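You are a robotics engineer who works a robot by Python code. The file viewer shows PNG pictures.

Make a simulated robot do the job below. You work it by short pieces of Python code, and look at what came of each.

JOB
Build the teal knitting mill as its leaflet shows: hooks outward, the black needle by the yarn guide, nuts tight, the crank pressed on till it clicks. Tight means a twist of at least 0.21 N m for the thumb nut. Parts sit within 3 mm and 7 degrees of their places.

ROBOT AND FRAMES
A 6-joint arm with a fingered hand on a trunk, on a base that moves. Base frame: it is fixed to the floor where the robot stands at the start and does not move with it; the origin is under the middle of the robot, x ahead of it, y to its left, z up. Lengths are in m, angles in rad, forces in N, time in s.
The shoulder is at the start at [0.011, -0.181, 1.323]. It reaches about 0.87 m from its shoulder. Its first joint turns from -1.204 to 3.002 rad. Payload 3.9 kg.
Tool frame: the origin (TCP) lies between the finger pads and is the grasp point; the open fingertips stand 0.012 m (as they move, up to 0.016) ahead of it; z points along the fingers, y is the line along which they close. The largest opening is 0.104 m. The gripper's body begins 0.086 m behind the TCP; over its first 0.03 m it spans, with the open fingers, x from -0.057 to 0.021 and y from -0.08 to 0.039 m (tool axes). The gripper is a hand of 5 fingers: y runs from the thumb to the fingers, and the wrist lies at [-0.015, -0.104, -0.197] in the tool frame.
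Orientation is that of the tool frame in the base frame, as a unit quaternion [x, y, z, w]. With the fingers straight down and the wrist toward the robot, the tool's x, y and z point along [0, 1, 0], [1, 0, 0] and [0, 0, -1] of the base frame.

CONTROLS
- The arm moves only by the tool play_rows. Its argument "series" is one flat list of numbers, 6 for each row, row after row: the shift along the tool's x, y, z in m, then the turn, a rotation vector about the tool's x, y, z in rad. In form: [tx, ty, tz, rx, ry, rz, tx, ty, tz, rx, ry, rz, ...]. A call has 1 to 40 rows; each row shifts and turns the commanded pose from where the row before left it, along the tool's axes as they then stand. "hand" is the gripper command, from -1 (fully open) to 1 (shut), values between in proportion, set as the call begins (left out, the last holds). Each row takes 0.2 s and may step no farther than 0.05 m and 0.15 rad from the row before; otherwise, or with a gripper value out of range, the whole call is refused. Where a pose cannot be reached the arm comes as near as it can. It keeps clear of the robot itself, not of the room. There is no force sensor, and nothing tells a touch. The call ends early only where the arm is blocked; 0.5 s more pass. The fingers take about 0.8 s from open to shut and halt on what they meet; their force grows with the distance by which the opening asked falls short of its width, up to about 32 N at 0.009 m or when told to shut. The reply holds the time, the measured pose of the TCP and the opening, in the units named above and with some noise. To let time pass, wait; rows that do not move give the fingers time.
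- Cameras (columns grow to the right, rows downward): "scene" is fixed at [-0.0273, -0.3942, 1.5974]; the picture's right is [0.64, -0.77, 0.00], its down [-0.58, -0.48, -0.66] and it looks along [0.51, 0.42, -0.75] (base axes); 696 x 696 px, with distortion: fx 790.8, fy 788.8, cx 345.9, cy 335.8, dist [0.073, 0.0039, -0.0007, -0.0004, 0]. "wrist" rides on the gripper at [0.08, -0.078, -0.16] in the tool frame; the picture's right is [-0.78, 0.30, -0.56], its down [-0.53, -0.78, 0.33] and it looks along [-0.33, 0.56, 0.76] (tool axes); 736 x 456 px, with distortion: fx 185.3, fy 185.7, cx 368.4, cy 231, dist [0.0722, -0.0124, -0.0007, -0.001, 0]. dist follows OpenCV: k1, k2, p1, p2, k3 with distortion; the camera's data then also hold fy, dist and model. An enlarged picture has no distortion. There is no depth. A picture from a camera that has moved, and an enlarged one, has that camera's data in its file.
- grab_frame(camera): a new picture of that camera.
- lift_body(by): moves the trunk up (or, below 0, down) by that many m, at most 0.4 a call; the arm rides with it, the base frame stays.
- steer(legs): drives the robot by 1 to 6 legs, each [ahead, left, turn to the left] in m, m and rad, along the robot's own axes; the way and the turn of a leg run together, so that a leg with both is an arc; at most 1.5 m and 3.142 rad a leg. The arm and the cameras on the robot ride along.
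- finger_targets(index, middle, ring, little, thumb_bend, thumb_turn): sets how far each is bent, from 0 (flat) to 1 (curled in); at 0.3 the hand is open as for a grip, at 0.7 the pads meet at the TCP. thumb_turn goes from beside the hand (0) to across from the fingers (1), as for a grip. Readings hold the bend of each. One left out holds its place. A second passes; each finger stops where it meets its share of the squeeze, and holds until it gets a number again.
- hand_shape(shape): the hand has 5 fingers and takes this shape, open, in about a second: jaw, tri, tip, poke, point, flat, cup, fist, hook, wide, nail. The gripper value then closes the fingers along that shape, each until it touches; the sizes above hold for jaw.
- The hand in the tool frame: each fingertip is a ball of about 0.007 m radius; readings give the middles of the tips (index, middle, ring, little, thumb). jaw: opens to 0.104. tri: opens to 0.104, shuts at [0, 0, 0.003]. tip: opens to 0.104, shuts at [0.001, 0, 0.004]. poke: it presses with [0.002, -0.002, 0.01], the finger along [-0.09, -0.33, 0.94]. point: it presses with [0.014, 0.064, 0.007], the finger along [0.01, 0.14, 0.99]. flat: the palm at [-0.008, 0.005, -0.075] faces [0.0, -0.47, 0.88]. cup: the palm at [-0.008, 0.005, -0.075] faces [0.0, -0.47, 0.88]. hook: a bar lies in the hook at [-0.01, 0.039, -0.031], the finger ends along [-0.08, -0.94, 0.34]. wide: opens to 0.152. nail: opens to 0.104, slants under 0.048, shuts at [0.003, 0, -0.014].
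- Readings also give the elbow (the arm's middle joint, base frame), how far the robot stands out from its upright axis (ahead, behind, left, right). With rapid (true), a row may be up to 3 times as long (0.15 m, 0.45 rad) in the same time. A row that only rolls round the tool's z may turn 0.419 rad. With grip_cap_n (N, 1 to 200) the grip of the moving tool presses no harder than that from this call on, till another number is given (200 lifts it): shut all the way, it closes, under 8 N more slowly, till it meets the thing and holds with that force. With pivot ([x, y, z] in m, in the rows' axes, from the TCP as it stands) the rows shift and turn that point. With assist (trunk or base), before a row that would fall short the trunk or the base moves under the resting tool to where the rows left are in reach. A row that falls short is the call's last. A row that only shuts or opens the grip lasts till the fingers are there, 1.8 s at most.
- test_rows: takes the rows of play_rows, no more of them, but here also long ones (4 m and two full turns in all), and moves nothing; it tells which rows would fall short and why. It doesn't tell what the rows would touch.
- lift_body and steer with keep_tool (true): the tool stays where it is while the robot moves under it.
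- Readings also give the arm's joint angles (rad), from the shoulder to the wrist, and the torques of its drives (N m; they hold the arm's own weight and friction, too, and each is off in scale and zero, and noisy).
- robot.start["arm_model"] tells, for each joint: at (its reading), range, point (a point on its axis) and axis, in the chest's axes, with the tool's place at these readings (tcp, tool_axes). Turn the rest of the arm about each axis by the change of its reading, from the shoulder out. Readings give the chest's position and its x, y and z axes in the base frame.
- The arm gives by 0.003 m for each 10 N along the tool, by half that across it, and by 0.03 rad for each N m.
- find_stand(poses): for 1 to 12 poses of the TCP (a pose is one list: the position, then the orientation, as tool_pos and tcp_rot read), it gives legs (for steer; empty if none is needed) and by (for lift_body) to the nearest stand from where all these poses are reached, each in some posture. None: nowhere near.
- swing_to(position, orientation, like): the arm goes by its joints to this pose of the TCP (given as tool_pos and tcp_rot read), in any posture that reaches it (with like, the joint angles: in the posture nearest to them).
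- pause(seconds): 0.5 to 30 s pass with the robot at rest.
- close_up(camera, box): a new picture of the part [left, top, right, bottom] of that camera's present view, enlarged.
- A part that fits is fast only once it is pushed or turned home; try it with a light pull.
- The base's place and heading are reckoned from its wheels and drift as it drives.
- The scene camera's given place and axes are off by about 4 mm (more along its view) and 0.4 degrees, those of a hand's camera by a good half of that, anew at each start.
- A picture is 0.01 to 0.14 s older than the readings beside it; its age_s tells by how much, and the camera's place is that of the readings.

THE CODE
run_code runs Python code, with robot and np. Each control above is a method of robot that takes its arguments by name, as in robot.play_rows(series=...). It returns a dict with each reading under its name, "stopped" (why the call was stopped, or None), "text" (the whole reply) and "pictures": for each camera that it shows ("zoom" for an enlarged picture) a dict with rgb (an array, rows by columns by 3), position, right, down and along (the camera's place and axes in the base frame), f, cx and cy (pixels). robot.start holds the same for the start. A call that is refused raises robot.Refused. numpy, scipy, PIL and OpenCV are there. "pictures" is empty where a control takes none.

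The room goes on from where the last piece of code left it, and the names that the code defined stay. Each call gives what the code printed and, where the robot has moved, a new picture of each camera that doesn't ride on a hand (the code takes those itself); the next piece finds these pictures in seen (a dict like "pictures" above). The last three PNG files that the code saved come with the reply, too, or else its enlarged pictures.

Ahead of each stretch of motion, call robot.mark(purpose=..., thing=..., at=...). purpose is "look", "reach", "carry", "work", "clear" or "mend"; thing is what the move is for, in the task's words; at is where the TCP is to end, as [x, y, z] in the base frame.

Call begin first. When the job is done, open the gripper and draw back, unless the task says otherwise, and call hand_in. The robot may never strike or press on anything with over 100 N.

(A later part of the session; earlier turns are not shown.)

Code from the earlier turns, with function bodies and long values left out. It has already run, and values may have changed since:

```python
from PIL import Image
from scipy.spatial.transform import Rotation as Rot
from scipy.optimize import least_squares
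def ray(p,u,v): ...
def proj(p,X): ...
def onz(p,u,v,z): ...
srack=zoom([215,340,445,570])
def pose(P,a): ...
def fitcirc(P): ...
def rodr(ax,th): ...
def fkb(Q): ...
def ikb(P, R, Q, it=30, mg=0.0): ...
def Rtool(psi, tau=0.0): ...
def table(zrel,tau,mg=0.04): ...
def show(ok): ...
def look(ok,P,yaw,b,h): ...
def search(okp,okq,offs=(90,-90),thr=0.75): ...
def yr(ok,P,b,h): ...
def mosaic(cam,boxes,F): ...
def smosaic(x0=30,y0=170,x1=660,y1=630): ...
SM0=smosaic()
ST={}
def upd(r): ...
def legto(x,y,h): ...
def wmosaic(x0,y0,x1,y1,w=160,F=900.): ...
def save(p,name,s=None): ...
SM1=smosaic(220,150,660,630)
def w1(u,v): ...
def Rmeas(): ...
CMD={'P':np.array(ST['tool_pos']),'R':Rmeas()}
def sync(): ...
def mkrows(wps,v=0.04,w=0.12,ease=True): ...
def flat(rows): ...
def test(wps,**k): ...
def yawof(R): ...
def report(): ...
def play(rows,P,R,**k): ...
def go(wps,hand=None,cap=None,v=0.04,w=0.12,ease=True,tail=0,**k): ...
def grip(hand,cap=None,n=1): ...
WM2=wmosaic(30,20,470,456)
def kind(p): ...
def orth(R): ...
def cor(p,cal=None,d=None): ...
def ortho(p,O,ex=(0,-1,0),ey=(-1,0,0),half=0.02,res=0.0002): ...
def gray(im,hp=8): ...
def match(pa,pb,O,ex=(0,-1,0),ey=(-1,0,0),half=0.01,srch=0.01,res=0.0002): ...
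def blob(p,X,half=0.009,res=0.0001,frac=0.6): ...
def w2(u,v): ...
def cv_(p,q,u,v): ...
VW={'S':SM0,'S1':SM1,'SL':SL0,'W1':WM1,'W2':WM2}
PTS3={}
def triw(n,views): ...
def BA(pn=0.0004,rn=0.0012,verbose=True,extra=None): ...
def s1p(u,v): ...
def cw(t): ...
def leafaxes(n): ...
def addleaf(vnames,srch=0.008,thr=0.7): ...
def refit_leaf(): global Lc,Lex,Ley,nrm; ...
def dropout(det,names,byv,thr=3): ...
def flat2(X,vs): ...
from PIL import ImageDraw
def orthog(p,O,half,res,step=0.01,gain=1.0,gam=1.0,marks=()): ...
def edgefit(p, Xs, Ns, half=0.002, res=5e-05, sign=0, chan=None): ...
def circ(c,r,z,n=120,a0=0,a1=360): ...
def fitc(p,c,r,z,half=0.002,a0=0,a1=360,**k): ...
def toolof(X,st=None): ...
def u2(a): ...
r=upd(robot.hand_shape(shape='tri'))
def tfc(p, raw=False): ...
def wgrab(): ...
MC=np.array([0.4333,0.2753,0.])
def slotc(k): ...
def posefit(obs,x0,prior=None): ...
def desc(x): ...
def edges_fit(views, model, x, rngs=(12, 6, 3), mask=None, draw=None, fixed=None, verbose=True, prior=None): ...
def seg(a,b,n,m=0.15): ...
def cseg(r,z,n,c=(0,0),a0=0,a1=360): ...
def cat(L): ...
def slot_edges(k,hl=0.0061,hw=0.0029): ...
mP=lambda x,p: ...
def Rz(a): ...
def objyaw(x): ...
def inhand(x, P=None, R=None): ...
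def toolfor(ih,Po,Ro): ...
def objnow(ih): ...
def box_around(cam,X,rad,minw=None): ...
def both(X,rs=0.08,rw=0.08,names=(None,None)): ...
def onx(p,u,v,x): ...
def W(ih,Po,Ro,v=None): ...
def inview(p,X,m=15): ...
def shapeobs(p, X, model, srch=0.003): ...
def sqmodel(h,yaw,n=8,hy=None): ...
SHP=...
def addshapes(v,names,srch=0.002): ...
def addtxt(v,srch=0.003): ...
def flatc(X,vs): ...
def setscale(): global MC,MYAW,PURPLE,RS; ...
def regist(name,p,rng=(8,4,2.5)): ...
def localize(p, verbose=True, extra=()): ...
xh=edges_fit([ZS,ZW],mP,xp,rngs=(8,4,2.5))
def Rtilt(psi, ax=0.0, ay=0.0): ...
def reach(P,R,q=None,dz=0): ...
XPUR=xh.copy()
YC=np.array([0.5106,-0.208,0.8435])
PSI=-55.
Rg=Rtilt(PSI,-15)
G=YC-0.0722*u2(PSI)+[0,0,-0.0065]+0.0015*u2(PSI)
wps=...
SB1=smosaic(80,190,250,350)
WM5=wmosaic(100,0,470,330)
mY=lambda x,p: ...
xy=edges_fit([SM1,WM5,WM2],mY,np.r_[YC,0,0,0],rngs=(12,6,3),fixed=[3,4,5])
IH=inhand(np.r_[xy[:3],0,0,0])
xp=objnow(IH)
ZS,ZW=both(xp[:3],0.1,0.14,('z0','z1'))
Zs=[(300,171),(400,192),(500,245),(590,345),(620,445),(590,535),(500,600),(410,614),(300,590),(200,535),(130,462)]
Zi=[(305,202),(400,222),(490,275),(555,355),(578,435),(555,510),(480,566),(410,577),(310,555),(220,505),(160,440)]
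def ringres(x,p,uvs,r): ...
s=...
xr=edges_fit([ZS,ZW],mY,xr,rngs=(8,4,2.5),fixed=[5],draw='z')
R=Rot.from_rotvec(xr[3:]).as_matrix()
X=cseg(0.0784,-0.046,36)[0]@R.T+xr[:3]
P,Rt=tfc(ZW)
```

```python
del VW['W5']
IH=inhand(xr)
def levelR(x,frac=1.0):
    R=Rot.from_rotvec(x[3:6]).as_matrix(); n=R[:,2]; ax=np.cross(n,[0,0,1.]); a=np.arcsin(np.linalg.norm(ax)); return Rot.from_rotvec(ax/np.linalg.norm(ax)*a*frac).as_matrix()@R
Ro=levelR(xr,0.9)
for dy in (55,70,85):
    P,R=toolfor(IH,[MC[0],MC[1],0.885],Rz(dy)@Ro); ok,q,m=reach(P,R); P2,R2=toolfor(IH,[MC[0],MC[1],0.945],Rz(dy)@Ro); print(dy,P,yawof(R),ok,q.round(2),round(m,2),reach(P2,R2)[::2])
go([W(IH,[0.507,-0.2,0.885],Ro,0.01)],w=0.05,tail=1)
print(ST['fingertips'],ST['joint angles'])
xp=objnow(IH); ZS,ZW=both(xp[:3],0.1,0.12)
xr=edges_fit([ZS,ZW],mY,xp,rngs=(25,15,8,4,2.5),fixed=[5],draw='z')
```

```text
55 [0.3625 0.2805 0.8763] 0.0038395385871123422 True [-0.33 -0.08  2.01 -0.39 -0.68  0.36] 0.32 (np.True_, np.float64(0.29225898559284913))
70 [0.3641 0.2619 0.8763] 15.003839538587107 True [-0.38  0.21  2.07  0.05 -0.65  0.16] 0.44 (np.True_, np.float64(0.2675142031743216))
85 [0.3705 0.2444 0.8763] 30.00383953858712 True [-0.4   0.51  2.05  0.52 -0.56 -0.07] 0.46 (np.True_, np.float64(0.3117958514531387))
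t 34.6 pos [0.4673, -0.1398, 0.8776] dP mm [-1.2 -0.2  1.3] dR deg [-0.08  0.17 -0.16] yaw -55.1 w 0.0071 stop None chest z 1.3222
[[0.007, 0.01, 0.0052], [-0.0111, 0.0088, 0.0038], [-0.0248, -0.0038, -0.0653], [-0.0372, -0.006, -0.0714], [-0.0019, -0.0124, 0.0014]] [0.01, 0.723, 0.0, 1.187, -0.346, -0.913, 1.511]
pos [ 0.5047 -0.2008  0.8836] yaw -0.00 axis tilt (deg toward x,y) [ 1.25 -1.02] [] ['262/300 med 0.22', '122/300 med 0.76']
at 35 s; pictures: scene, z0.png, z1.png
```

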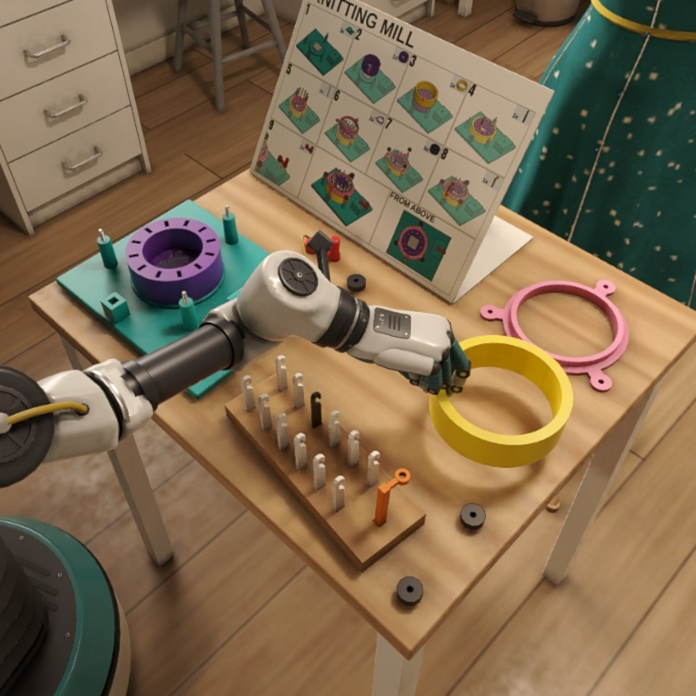

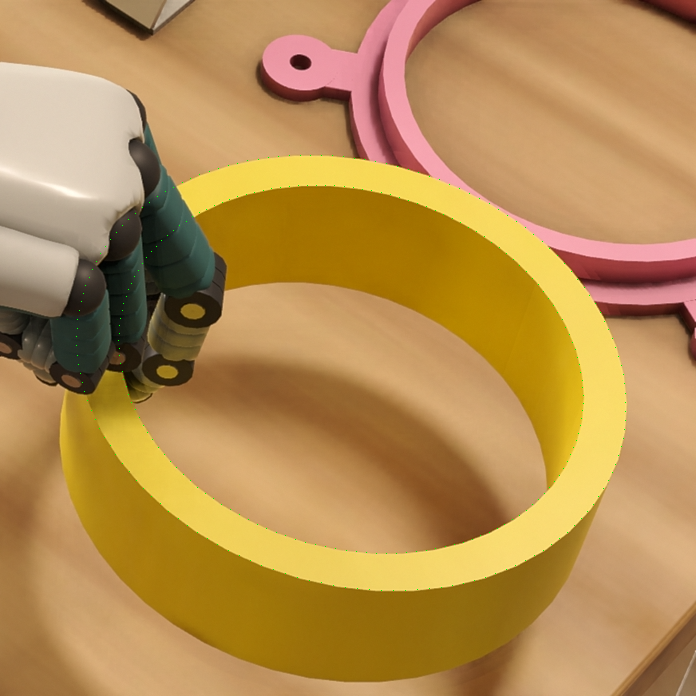

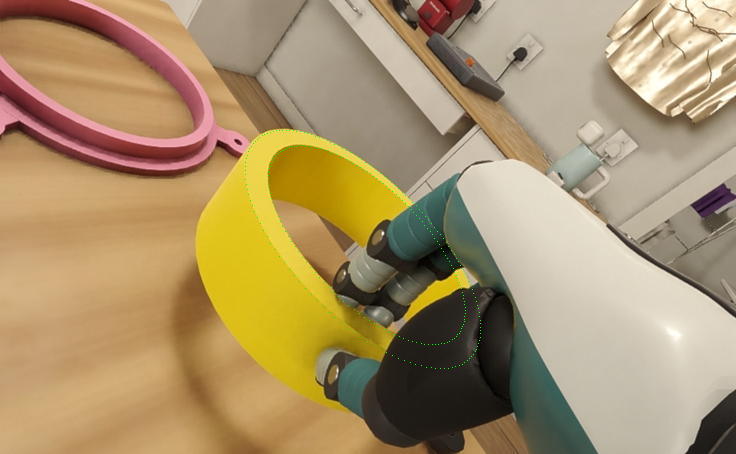

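```python
IH=inhand(xr); Ro=levelR(xr,1.0)
wps=[W(IH,[0.5,-0.15,0.93],Rz(5)@Ro,0.03),W(IH,[0.49,-0.08,0.95],Rz(13)@Ro,0.04),W(IH,[0.44,0.25,0.95],Rz(52)@Ro,0.04),W(IH,[XPUR[0],XPUR[1],0.938],Rz(55)@Ro,0.025),W(IH,[XPUR[0],XPUR[1],0.921],Rz(55)@Ro,0.012)]
print(test(wps))
go(wps,tail=1)
print(ST['fingertips'],ST['joint angles'])
xp=objnow(IH); ZS,ZW=both(xp[:3],0.11,0.14); localize(ZW)
xr=edges_fit([ZS,ZW],mY,xp,rngs=(25,15,8,4,2.5),fixed=[5],draw='z')
```

```text
(18, "would fall short: row 14, 15, 16 (row 14: the arm would meet the robot's body; short by 0.018 m and 0.035 rad; the last pose is in reach with the trunk moved by -0.4 m; with assist the robot looks for a place from which the rows are in reach)\nfingertips at the last pose, as now bent (base frame): [[0.376, 0.29, 0.912], [0.374, 0.272, 0.912], [0.335, 0.258, 0.971], [0.331, 0.246, 0.975], [0.354, 0.282, 0.905]]")
t 38.7 pos [0.3743, 0.2454, 0.9441] dP mm [ 10.5 -37.2  32.3] dR deg [-0.28  0.17 -5.03] yaw -5.1 w 0.0073 stop None chest z 1.322
[[0.007, 0.0082, 0.0031], [-0.0105, 0.0084, 0.004], [-0.0248, -0.0038, -0.0653], [-0.0372, -0.006, -0.0714], [-0.0014, -0.0134, 0.0022]] [-0.302, 0.023, 0.0, 2.178, -0.386, -0.887, 0.45]
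loc 2 [-0.5 -0.1 -0.4 -0.1  1.3 -0.3] res 0.12
pos [0.4331 0.275  0.9245] yaw 55.01 axis tilt (deg toward x,y) [-3.16  0.57] [] ['35/300 med 0.71', '55/300 med 1.15']
at 39 s; pictures: scene, z0.png, z1.png
```

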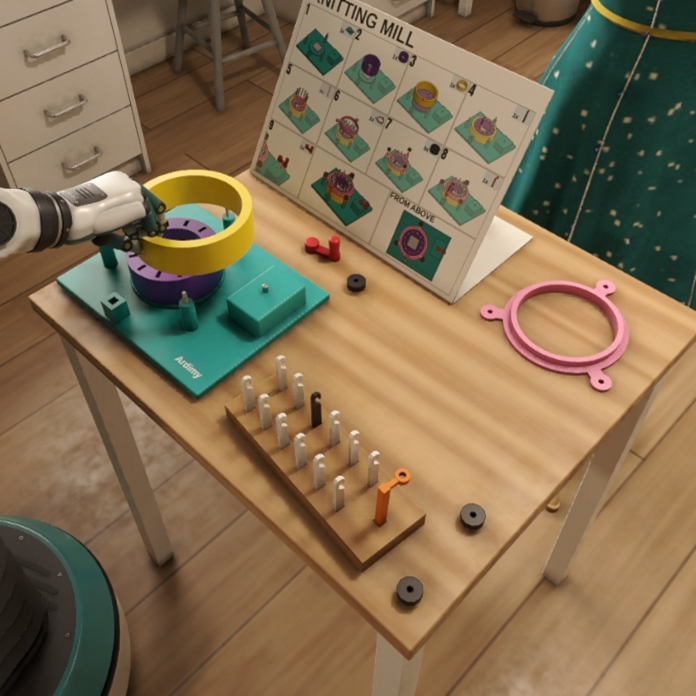

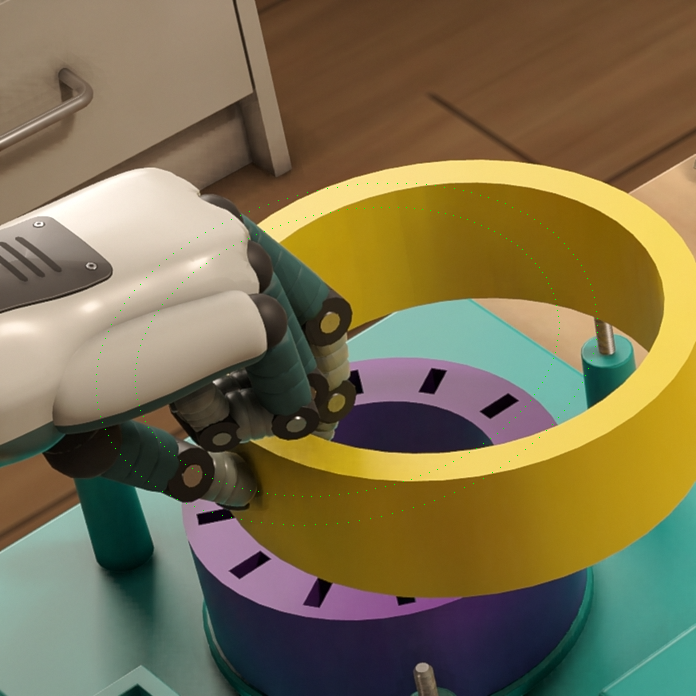

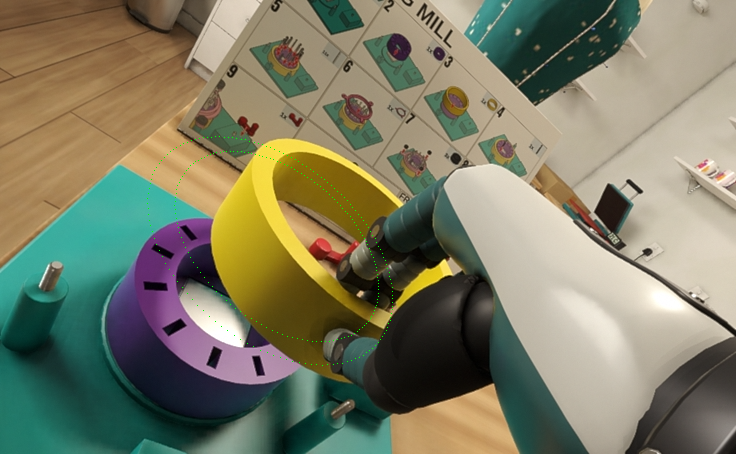

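```python
print(r['text'] if False else '')
sync()
_go=go
def go(wps,force=False,**k):
    kk={a:k[a] for a in ('v','w','ease') if a in k}
    n,t=test(wps,**kk)
    if not t.startswith('every row') and not force: raise Exception('NOT RUN: '+t)
    r=_go(wps,**k)
    if np.linalg.norm(np.array(ST['tool_pos'])-CMD['P'])>0.012: print('OFF TARGET',r['text'])
    return r
xp=objnow(IH); ZS,ZW=both(xp[:3],0.11,0.14); localize(ZW)
xr=edges_fit([ZS,ZW],mY,xp,rngs=(25,15,8,4,2.5),fixed=[5],draw='z')
IH=inhand(xr); Ro=levelR(xr,1.0)
for dy in (15,25,35):
    wps=[W(IH,[XPUR[0],XPUR[1],0.938],Rz(dy)@Ro,0.025),W(IH,[XPUR[0],XPUR[1],0.921],Rz(dy)@Ro,0.012),W(IH,[XPUR[0],XPUR[1],0.88],Rz(dy)@Ro,0.012)]
    print(dy,yawof(wps[0][1]),test(wps))
```

```text
loc 3 [-0.6 -0.1 -0.4 -0.1  1.1  0.1] res 0.96
pos [0.4455 0.2384 0.95  ] yaw 49.98 axis tilt (deg toward x,y) [1.66 0.98] [] ['236/300 med 0.26', '215/300 med 0.28']
15 9.403598044973672 (10, 'every row is in reach\nfingertips at the last pose, as now bent (base frame): [[0.372, 0.275, 0.87], [0.374, 0.257, 0.87], [0.337, 0.235, 0.927], [0.335, 0.222, 0.931], [0.352, 0.262, 0.862]]')
25 19.40359804497367 (11, 'every row is in reach\nfingertips at the last pose, as now bent (base frame): [[0.373, 0.264, 0.87], [0.379, 0.247, 0.869], [0.346, 0.219, 0.927], [0.346, 0.206, 0.931], [0.356, 0.249, 0.862]]')
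35 29.40359804497366 (13, 'every row is in reach\nfingertips at the last pose, as now bent (base frame): [[0.376, 0.254, 0.87], [0.385, 0.238, 0.869], [0.357, 0.204, 0.927], [0.36, 0.192, 0.931], [0.362, 0.235, 0.862]]')
at 39 s; pictures: scene, z0.png, z1.png
```

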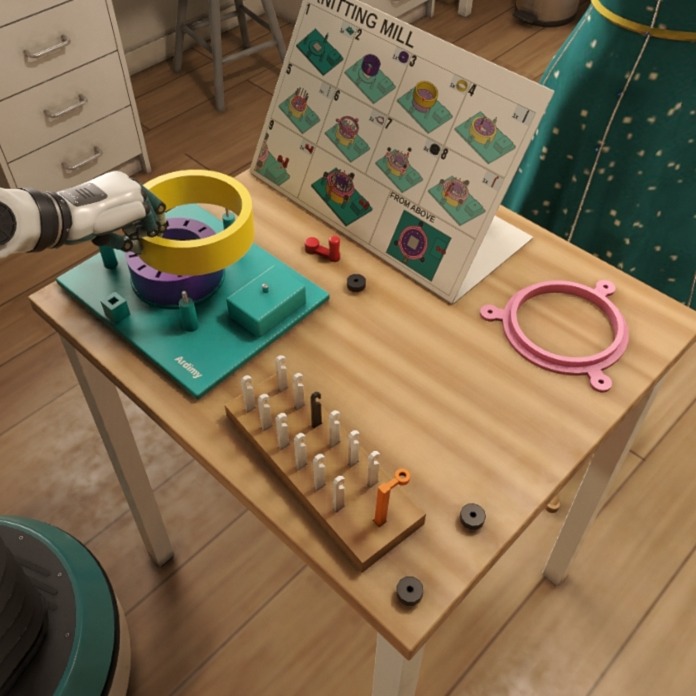

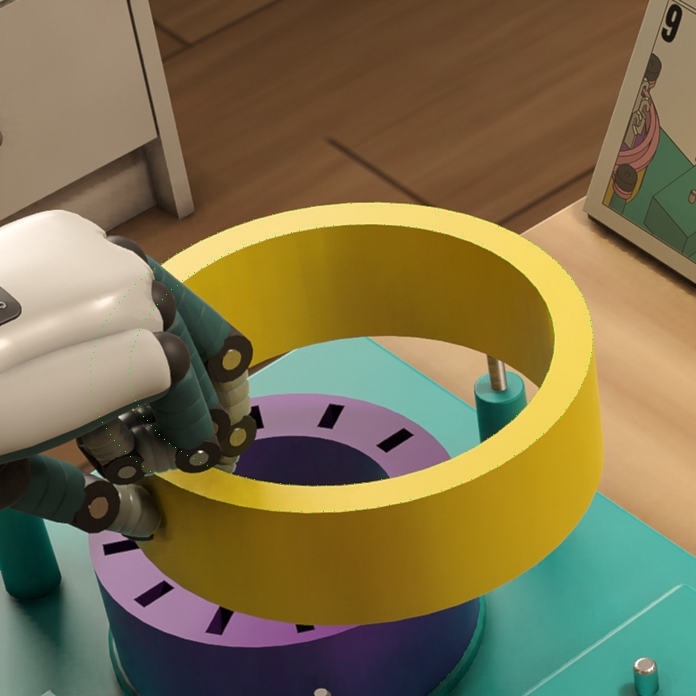

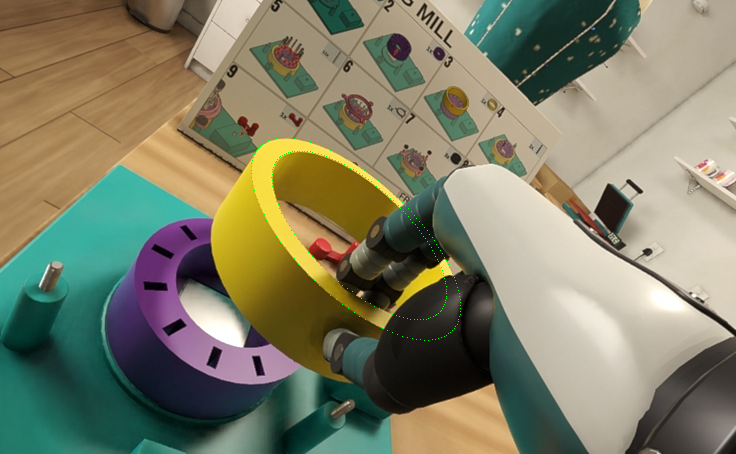

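```python
Ro=Rz(21)@Ro
go([W(IH,[XPUR[0]+0.001,XPUR[1]-0.004,0.94],Ro,0.02),W(IH,[XPUR[0],XPUR[1],0.919],Ro,0.012)],w=0.1,tail=1)
xp=objnow(IH); ZS,ZW=both(xp[:3],0.11,0.14); localize(ZW)
xr=edges_fit([ZS,ZW],mY,xp,rngs=(20,10,4,2.5),fixed=[5],draw='z')
R=Rot.from_rotvec(xr[3:6]).as_matrix(); print('bottom centre',xr[:3]+R@[0,0,-0.046], 'vs',XPUR[:3]); print(ST['fingertips'])
```

```text
t 40.8 pos [0.3657, 0.2589, 0.9096] dP mm [ 0.1  0.6 -1.6] dR deg [ 0.05 -0.08 -0.13] yaw 15.3 w 0.0074 stop None chest z 1.3221
loc 2 [ 0.3 -0.2  0.4 -0.5 -1.3  0.7] res 1.16
pos [0.4336 0.2734 0.9201] yaw 70.98 axis tilt (deg toward x,y) [-0.79  0.25] [] ['212/300 med 0.26', '101/300 med 0.91']
bottom centre [0.4342 0.2732 0.8741] vs [0.4345 0.2771 0.8641]
[[0.007, 0.0082, 0.0031], [-0.0118, 0.008, 0.0035], [-0.0248, -0.0038, -0.0653], [-0.0372, -0.006, -0.0714], [-0.0014, -0.0134, 0.0022]]
at 41 s; pictures: scene, z0.png, z1.png
```

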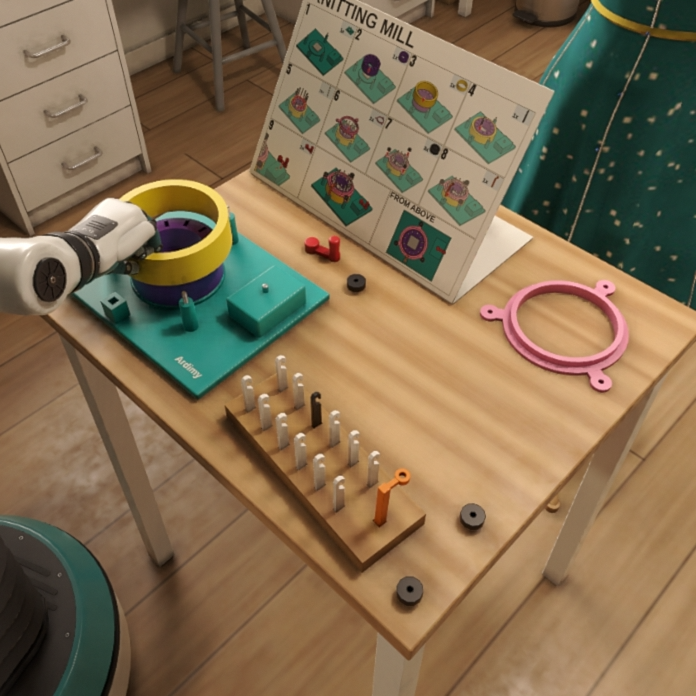

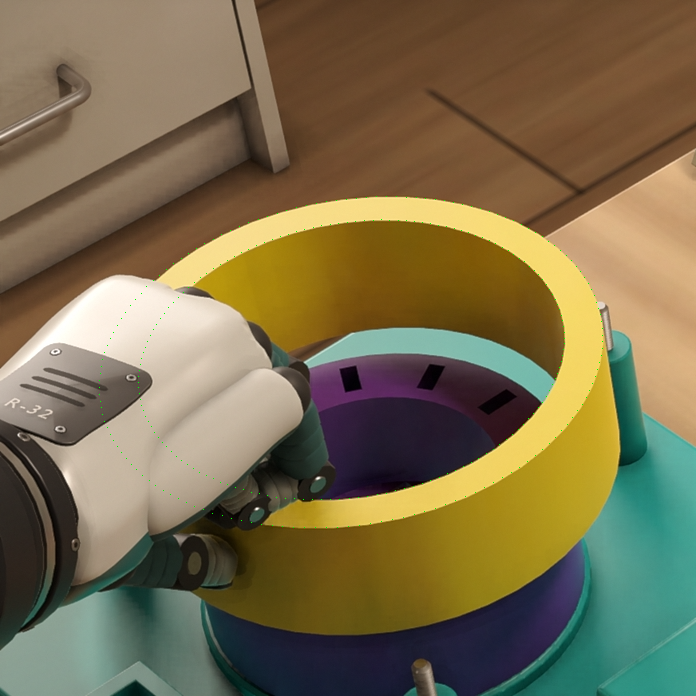

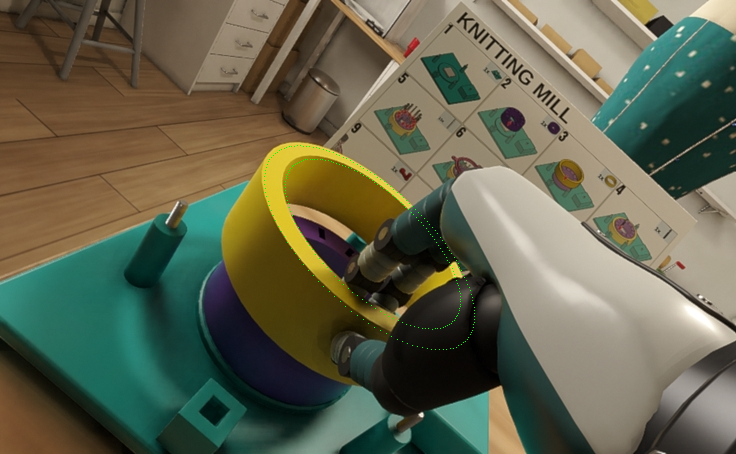

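```python
for z in (0.917,0.919):
    x0=xr.copy(); x0[2]=z
    edges_fit([ZS],mY,x0,rngs=(8,4,2.5),fixed=[2,5]); edges_fit([ZW],mY,x0,rngs=(8,4,2.5),fixed=[2,5])
edges_fit([ZS],mY,xr,rngs=(8,4,2.5),fixed=[5]); edges_fit([ZW],mY,xr,rngs=(8,4,2.5),fixed=[5])
print(ZS['age_s'],ZW['age_s'],tfc(ZW)[0]-CMD['P'])
```

```text
pos [0.4359 0.2763 0.917 ] yaw 70.98 axis tilt (deg toward x,y) [-0.9   0.04] [] ['215/300 med 0.25']
pos [0.4365 0.2759 0.917 ] yaw 70.98 axis tilt (deg toward x,y) [1.01 0.68] [] ['135/300 med 0.52']
pos [0.4343 0.2744 0.919 ] yaw 70.98 axis tilt (deg toward x,y) [-0.83  0.19] [] ['213/300 med 0.25']
pos [0.4371 0.2771 0.919 ] yaw 70.98 axis tilt (deg toward x,y) [-0.92  0.12] [] ['227/300 med 0.25']
pos [0.4358 0.2763 0.917 ] yaw 70.98 axis tilt (deg toward x,y) [-0.89  0.05] [] ['216/300 med 0.25']
pos [0.431  0.276  0.9222] yaw 70.98 axis tilt (deg toward x,y) [-0.14  0.38] [] ['212/300 med 0.26']
0.099 0.05 [-0.0003  0.0025 -0.0021]
at 41 s; pictures: none, as the robot has not moved
```

```python
P=CMD['P']+[-0.0018,0.0006,0]
go([(P+[0,0,-0.004],None,0.004),(P+[0,0,-0.033],None,0.008)],tail=1)
p=wgrab()
xp=np.r_[XPUR[:2],0.884,xr[3:]]; ZS,ZW=both(xp[:3],0.11,0.14); localize(ZW)
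xr2=edges_fit([ZS,ZW],mY,xp,rngs=(15,8,4,2.5),fixed=[5],draw='z')
```

```text
t 42.4 pos [0.3645, 0.2602, 0.876] dP mm [ 0.7  1.3 -2.2] dR deg [-0.14 -0.18 -0.34] yaw 15.1 w 0.0069 stop None chest z 1.3221
cam-tool [0.3635 0.2592 0.8734] minus cmd mm [-0.2  0.3 -4.7] deg [ 0.11 -0.12 -0.2 ]
loc 2 [ 0.1  0.   0.3  0.6 -0.6 -0.5] res 0.92
pos [0.4288 0.2756 0.8878] yaw 71.01 axis tilt (deg toward x,y) [-2.33  3.39] [] ['51/300 med 1.03', '127/300 med 0.80']
at 42 s; pictures: scene, z0.png, z1.png
```

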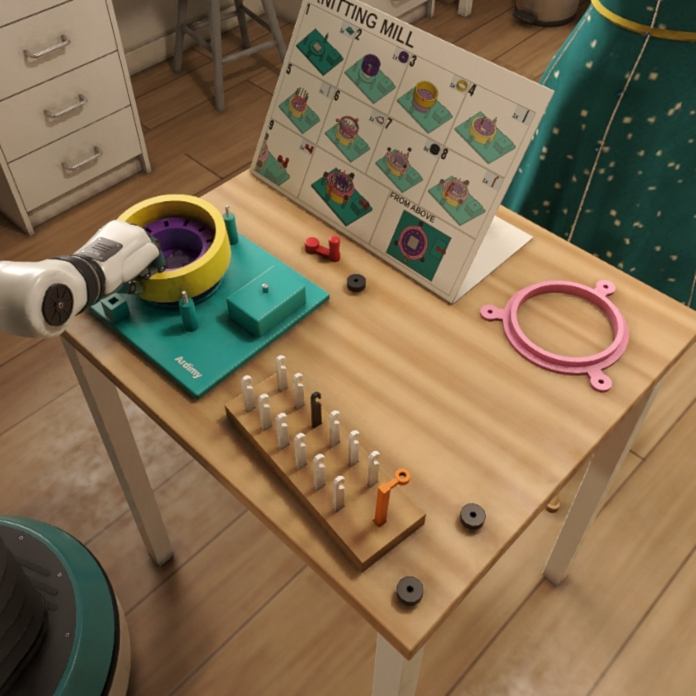

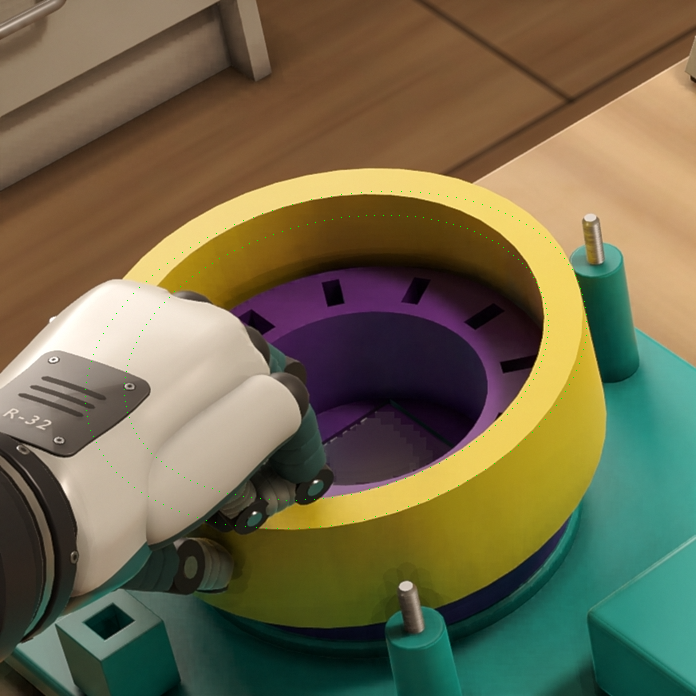

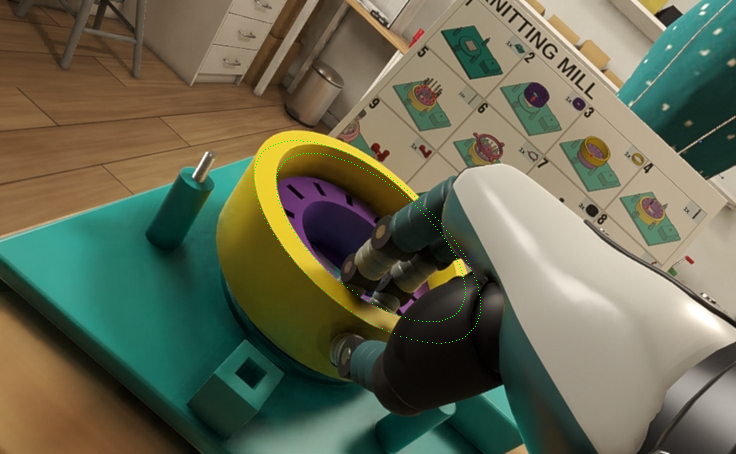

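```python
Zs=[(375,168),(470,184),(550,235),(586,310),(560,400),(480,475),(380,516),(300,529),(200,210),(140,265)]
Zi=[(370,195),(450,206),(520,250),(544,315),(520,390),(450,455),(370,489),(230,225),(175,275)]
s=least_squares(lambda x:np.r_[ringres(x,ZS,Zs,0.0784),ringres(x,ZS,Zi,0.0663),ringres(x,ZW,[(292,131),(255,170),(275,235),(330,300),(370,160)],0.0784)],np.r_[xp[:3],0,0],x_scale=[.001]*3+[.02]*2)
xr=np.r_[s.x,0]; print(desc(xr),np.abs(s.fun).max())
xr=edges_fit([ZS,ZW],mY,xr,rngs=(8,4,2.5),fixed=[5],draw='z')
R=Rot.from_rotvec(xr[3:]).as_matrix(); X=cseg(0.0663,-0.046,36)[0]@R.T+xr[:3]; print('lowest',X[X[:,2].argmin()],'highest',X[X[:,2].argmax()]); print(np.linalg.norm(X[:,:2]-XPUR[:2],axis=1).min())
xq=edges_fit([ZS],mP,XPUR,rngs=(4,2.5)); print(ST['fingertips'],ST['joint torques'])
```

```text
pos [0.4339 0.2822 0.8852] yaw 0.00 axis tilt (deg toward x,y) [-3.68 -0.73] 0.002943667904085928
pos [0.4302 0.2792 0.8893] yaw 0.00 axis tilt (deg toward x,y) [-4.72 -0.03] [] ['212/300 med 0.23', '133/300 med 1.00']
lowest [0.3679 0.2792 0.838 ] highest [0.5001 0.2792 0.8489]
0.06414866633322837
pos [0.4338 0.2766 0.865 ] yaw -2.99 axis tilt (deg toward x,y) [0.07 0.03] [] ['199/416 med 0.27']
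[[0.0086, 0.0075, 0.0034], [-0.0116, 0.0081, 0.004], [-0.0248, -0.0038, -0.0653], [-0.0372, -0.006, -0.0714], [-0.0018, -0.015, 0.0036]] [3.96, 3.99, 0.21, 8.84, -1.04, 1.74, -0.01]
at 42 s; pictures: z0.png, z1.png
```

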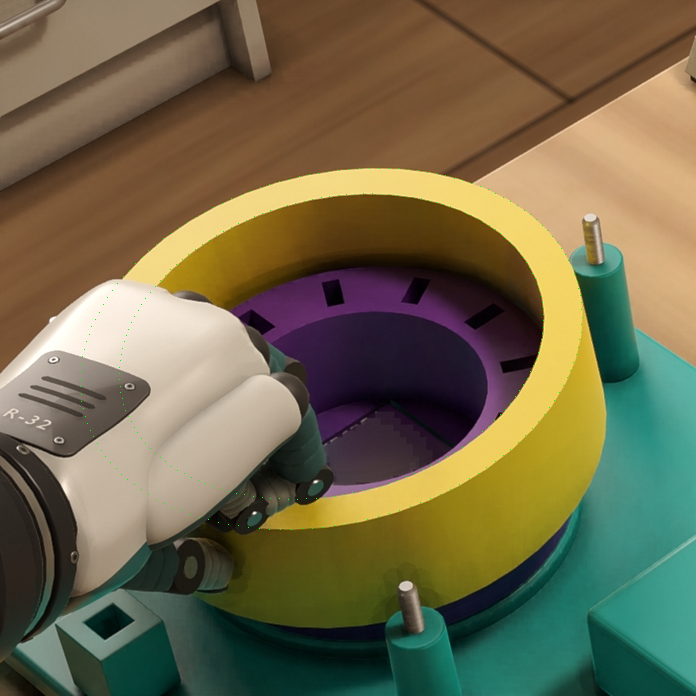

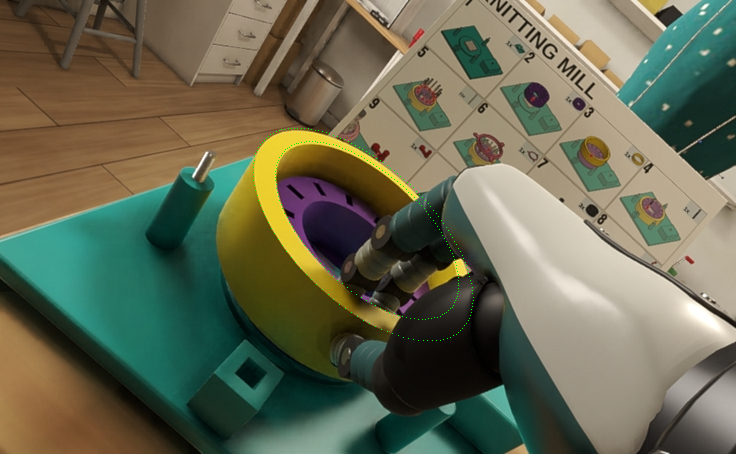

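```python
grip(1,cap=3,n=3)
print(ST['fingertips'])
robot.mark(purpose='clear',thing='yellow ring',at=[0.355,0.24,0.93])
go([(CMD['P']+[0,0,0.001],None)],hand=0.4,tail=2)
xp=np.r_[XPUR[:2],0.858,0,0,0]; ZS,ZW=both(xp[:3],0.11,0.14); localize(ZW)
xr2=edges_fit([ZS,ZW],mY,xp,rngs=(15,8,4,2.5),fixed=[5],draw='z')
```

```text
t 43.4 pos [0.364, 0.2588, 0.8756] dP mm [ 0.2 -0.1 -2.6] dR deg [ 0.07 -0.23 -0.14] yaw 15.3 w 0.008 stop None chest z 1.3221
[[0.009, 0.0088, 0.0044], [-0.0079, 0.0092, 0.004], [-0.0249, -0.0054, -0.0657], [-0.0372, -0.0056, -0.0707], [-0.0004, -0.0158, 0.0035]]
t 45.1 pos [0.3637, 0.2589, 0.8761] dP mm [-0.1 -0.  -3.1] dR deg [-0.02 -0.16 -0.15] yaw 15.3 w 0.0299 stop None chest z 1.3221
loc 2 [-0.6 -0.4 -0.6 -0.2  1.6 -1.5] res 0.92
pos [0.4342 0.2772 0.8589] yaw 0.00 axis tilt (deg toward x,y) [0.16 0.19] [] ['190/300 med 0.25', '169/300 med 0.27']
at 45 s; pictures: scene, z0.png, z1.png
```

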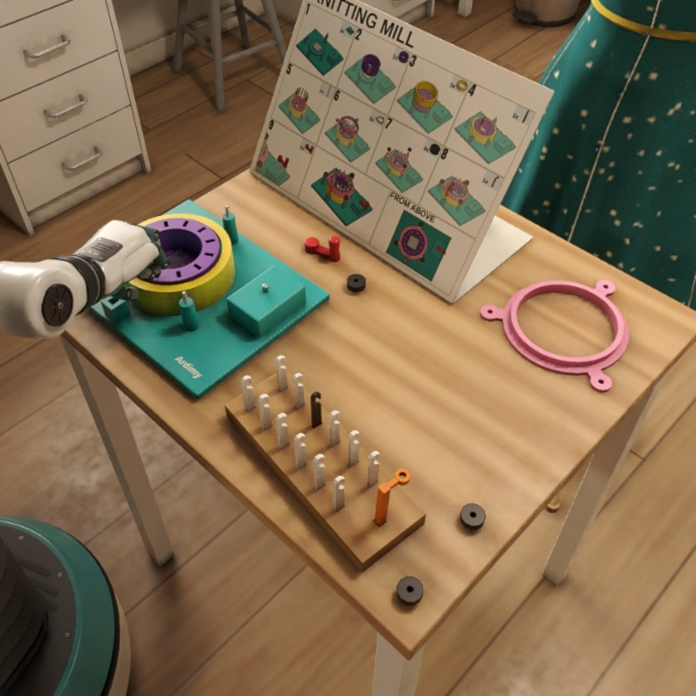

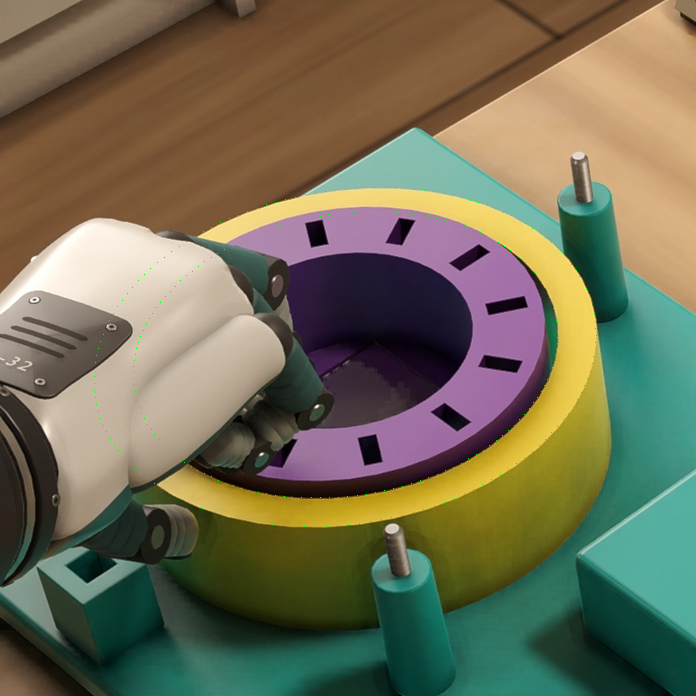

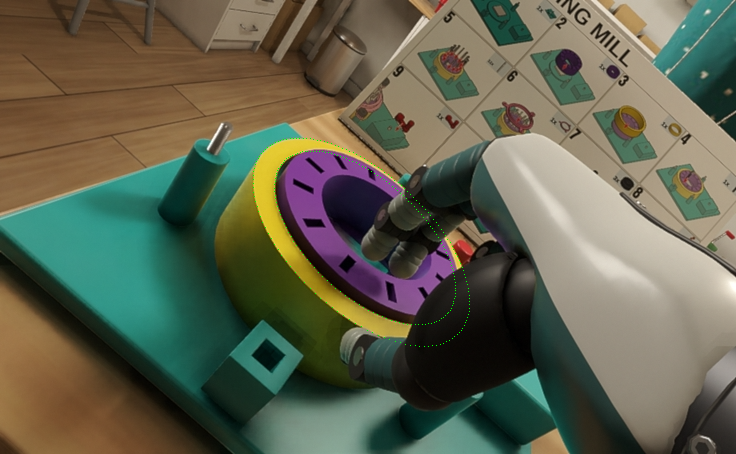

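```python
# rack height from slot corners seen in both cameras
ims=[]
for z in (0.818,0.821,0.824):
    ims.append(np.vstack([orthog(v,[0.372,0.01,z],(0.035,0.022),0.00015,gam=0.8) for v in (SM0,WM2)]))
save(np.hstack(ims),'z0')
```

```text
at 45 s; pictures: z0.png
```

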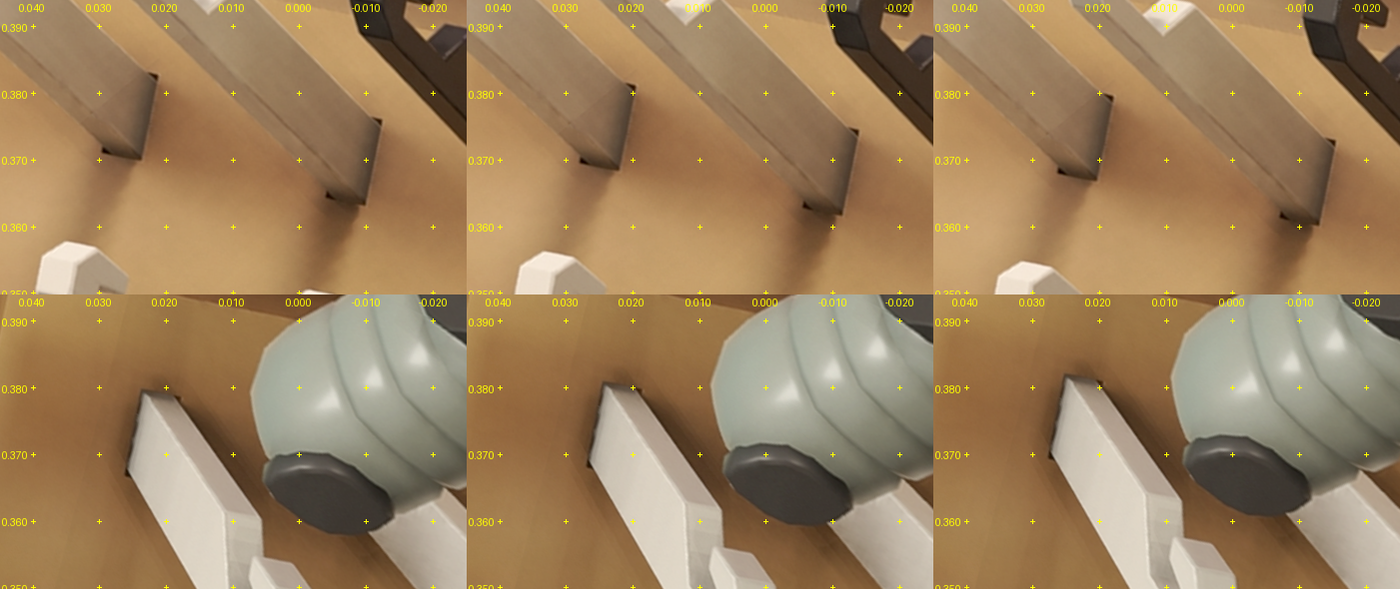

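```python
ZR=0.822
feet=[(107,211),(156,267),(208,325),(261,385),(317,447),(375,511),(205,150),(255,204),(307,260),(362,317),(419,377),(477,438),(498,548)]
NF=np.array([onz(cor(srack),*q,ZR) for q in feet]); print(NF)
A=np.array([[1,i%6,i//6] for i in range(12)],float); co=np.linalg.lstsq(A,NF[:12,:2],rcond=None)[0]; print(co,np.linalg.norm(co[1:],axis=1),np.degrees(np.arctan2(co[1:,1],co[1:,0])))
RYAW=-11.3
NG=np.c_[A@co,np.full(12,ZR)]
def rect(c,yaw,hx,hy): return np.array([np.array(c)+Rz(yaw)@[a*hx,b*hy,0] for a,b in ((1,1),(-1,1),(-1,-1),(1,-1),(1,1))])
save(orthog(SM1,[0.335,-0.075,ZR],(0.125,0.06),0.00018,marks=[rect(c,RYAW,0.0062,0.0029) for c in NG]),'z0')
def side(p,O,yaw,half=(0.012,0.04),res=0.0001,step=0.005):
    e=u2(yaw); im=ortho(p,O,e,[0,0,-1],half,res); I=Image.fromarray(im); d=ImageDraw.Draw(I); cu,cv=(im.shape[1]-1)/2,(im.shape[0]-1)/2
    for z in np.arange(np.ceil((O[2]-half[1])/step),(O[2]+half[1])/step)*step:
        v=cv-(z-O[2])/res; d.text((0,v-5),'%.3f'%z,fill=(0,0,255))
        for a in np.arange(-2,3)*step:
            u=cu+a/res; d.line([u-2,v,u+2,v],fill=(255,0,0)); d.line([u,v-2,u,v+2],fill=(255,0,0))
    return np.array(I)
n=u2(RYAW+90)
save(np.hstack([side(SM1,NG[i]-0.0023*n+[0,0,0.033],RYAW) for i in (8,10,5)]+[side(WM2,NG[i]+0.0023*n+[0,0,0.033],RYAW) for i in (8,6)]),'z1')
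```

```text
[[ 0.3269  0.0321  0.822 ]
 [ 0.3198 -0.0013  0.822 ]
 [ 0.3131 -0.0351  0.822 ]
 [ 0.3061 -0.0684  0.822 ]
 [ 0.2996 -0.102   0.822 ]
 [ 0.2931 -0.1353  0.822 ]
 [ 0.3742  0.0227  0.822 ]
 [ 0.3671 -0.0109  0.822 ]
 [ 0.36   -0.0445  0.822 ]
 [ 0.3536 -0.0781  0.822 ]
 [ 0.3469 -0.1119  0.822 ]
 [ 0.3403 -0.145   0.822 ]
 [ 0.3099 -0.1786  0.822 ]]
[[ 0.3267  0.0322]
 [-0.0068 -0.0335]
 [ 0.0473 -0.0096]] [0.0342 0.0483] [-101.4075  -11.5292]
at 45 s; pictures: z0.png, z1.png
```

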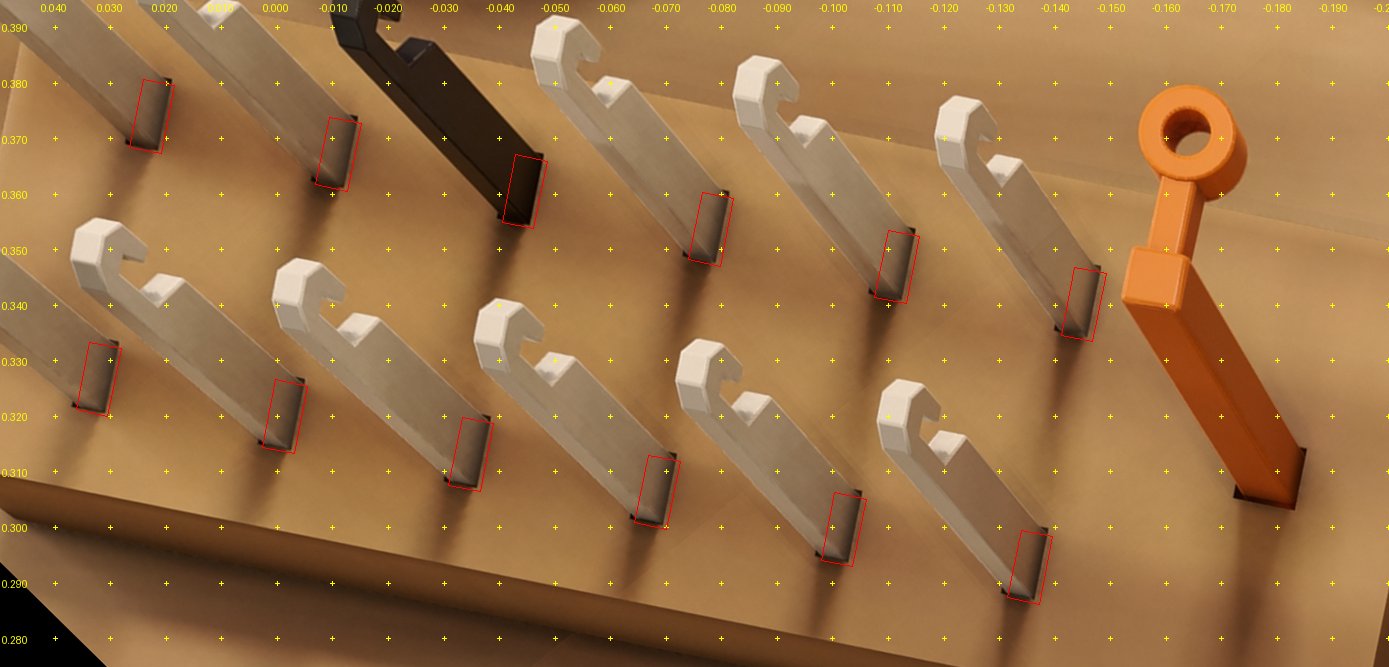

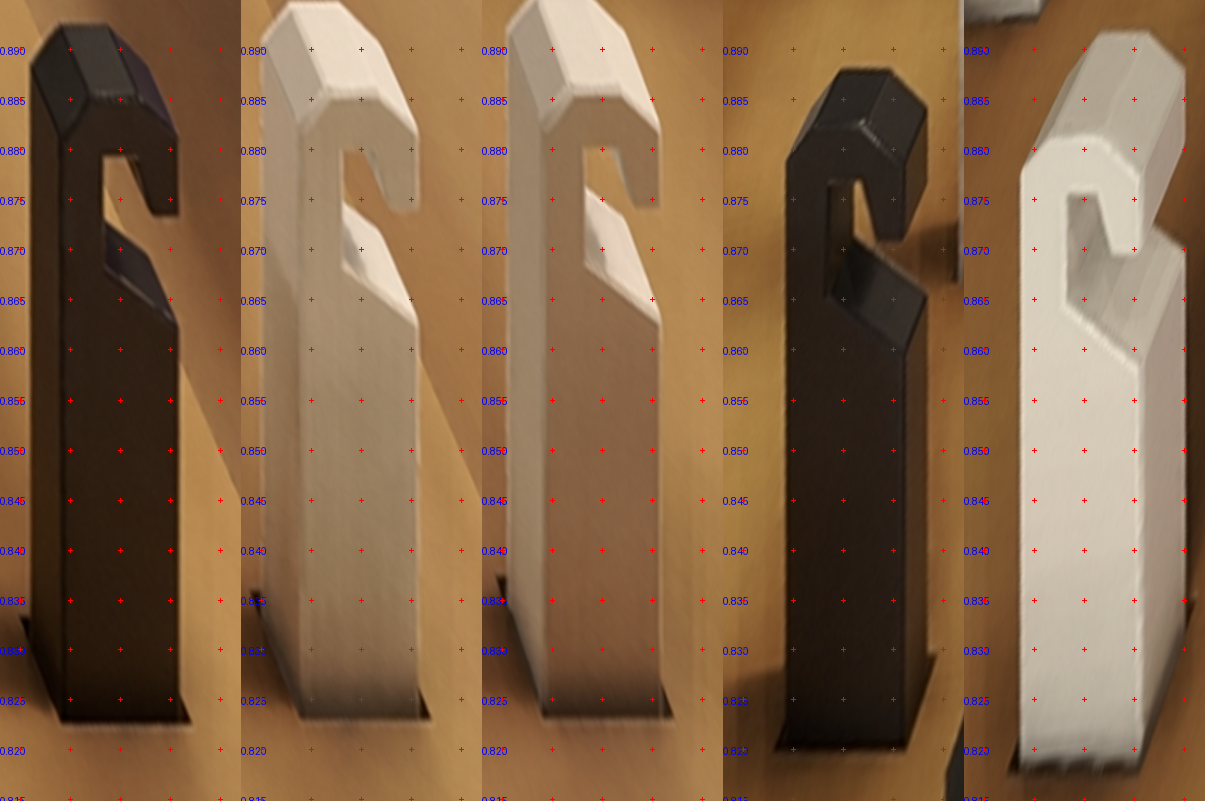

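```python
from matplotlib.path import Path as MPath
```

```text
Traceback (most recent call last):
  File "code63", line 2, in <module>
    from matplotlib.path import Path as MPath
ModuleNotFoundError: No module named 'matplotlib'
at 45 s; pictures: none, as the robot has not moved
```

```python
def inpoly(P,poly):
    x,y=P[...,0],P[...,1]; ins=np.zeros(x.shape,bool)
    for (x1,y1),(x2,y2) in zip(poly,np.roll(poly,-1,0)):
        if y1!=y2: ins^=((y1>y)!=(y2>y))&(x<(x2-x1)*(y-y1)/(y2-y1)+x1)
    return ins
ND=dict(w=0.0118,t=0.005,L=0.08,cb=0.0)
def nprofile(w,L,cb=0):
    h=w/2; P=[(-h,-L+cb),(-h,-0.004),(-h+0.0037,0),(h-0.0037,0),(h,-0.004),(h,-0.0118),(h-0.0028,-0.0118),(h-0.004,-0.006),(-h+0.0041,-0.006),(-h+0.0041,-0.0172),(h,-0.023),(h,-L+cb)]
    if cb>0: P+=[(h-cb,-L),(-h+cb,-L)]
    return np.array(P)
def needle_edges(w,t,L,cb=0,dens=0.0012):
    poly=nprofile(w,L,cb); ref=nprofile(0.0118,0.08,cb); Ls=[]
    for i in range(len(poly)):
        a,b=poly[i],poly[(i+1)%len(poly)]; n=max(2,int(np.linalg.norm(ref[i]-ref[(i+1)%len(poly)])/dens))
        for s in (-1,1): Ls.append(seg([a[0],s*t/2,a[1]],[b[0],s*t/2,b[1]],n,min(0.25,0.7/n)))
        Ls.append(seg([a[0],-t/2,a[1]],[a[0],t/2,a[1]],3,0.25))
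    return cat(Ls)
def needle_vis(X,cam,w,t,L,cb=0):
    d=cam-X; d/=np.linalg.norm(d,axis=1)[:,None]; s=np.arange(0.0003,0.03,0.0002)
    Q=X[:,None]+s[None,:,None]*d[:,None]
    return ~((np.abs(Q[...,1])<t/2-2e-5)&(np.abs(Q[...,0])<w/2-2e-5)&inpoly(Q[...,[0,2]],nprofile(w,L,cb))).any(1)
def needle_model(views,x0,zmin=None,zmax=None,free=False,hide=None):
    R=Rot.from_rotvec(x0[3:6]).as_matrix(); X,T=needle_edges(ND['w'],ND['t'],ND['L'],ND['cb']); vis={}
    for p in views:
        q=cor(p); v=needle_vis(X,R.T@(q['position']-x0[:3]),ND['w'],ND['t'],ND['L'],ND['cb']); Xw=x0[:3]+X@R.T
        if zmin is not None: v&=Xw[:,2]>zmin
        if zmax is not None: v&=Xw[:,2]<zmax
        if hide is not None: v&=~hide(q,Xw)
        vis[id(p['rgb'])]=v
    def m(x,p):
        v=vis[id(p['rgb'])]
        if free: Xx,Tt=needle_edges(x[6],x[7],x[8] if len(x)>8 else ND['L'],ND['cb']); return Xx[v],Tt[v]
        return X[v],T[v]
    return m
def crop(p,X,r):
    q=cor(p); u,v=proj(q,X); u0,v0=max(0,int(u-r)),max(0,int(v-r)); d=dict(p); d.pop('_f',None); d['rgb']=p['rgb'][v0:int(v+r),u0:int(u+r)].copy(); d['cx']=p['cx']-u0; d['cy']=p['cy']-v0; return d
NG=NG+[0.0004,0.0008,0]; NX={}
for i in range(12):
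    x0=np.r_[NG[i,:2],0.8835,0,0,np.radians(RYAW),0.0118,0.005]
    vs=[crop(SM1,NG[i]+[0,0,0.03],200)]+([crop(WM2,NG[i]+[0,0,0.03],200)] if inview(WM2,NG[i]+[0,0,0.06]) and i not in (7,) else [])
    x=edges_fit(vs,needle_model(vs,x0,zmin=ZR+0.003,free=True),x0,rngs=(6,3,2),fixed=[3,4,5]+([2] if len(vs)==1 else []),draw='z' if i==6 else None); NX[i]=x
```

```text
Traceback (most recent call last):
  File "code64", line 42, in <module>
    x=edges_fit(vs,needle_model(vs,x0,zmin=ZR+0.003,free=True),x0,rngs=(6,3,2),fixed=[3,4,5]+([2] if len(vs)==1 else []),draw='z' if i==6 else None); NX[i]=x
  File "code37", line 36, in edges_fit
    if verbose: print(desc(x),x[6:],info)
                      ~~~~^^^
  File "code37", line 9, in desc
    R=Rot.from_rotvec(x[3:]).as_matrix(); return 'pos %s yaw %.2f axis tilt (deg toward x,y) %s'%(x[:3],np.degrees(np.arctan2(R[1,0]-R[0,1],R[0,0]+R[1,1])),np.degrees(R[:2,2]).round(2))
      ~~~~~~~~~~~~~~~^^^^^^^
ValueError: Expected `rot_vec` to have shape (3,) or (N, 3), got (5,)
at 45 s; pictures: none, as the robot has not moved
```

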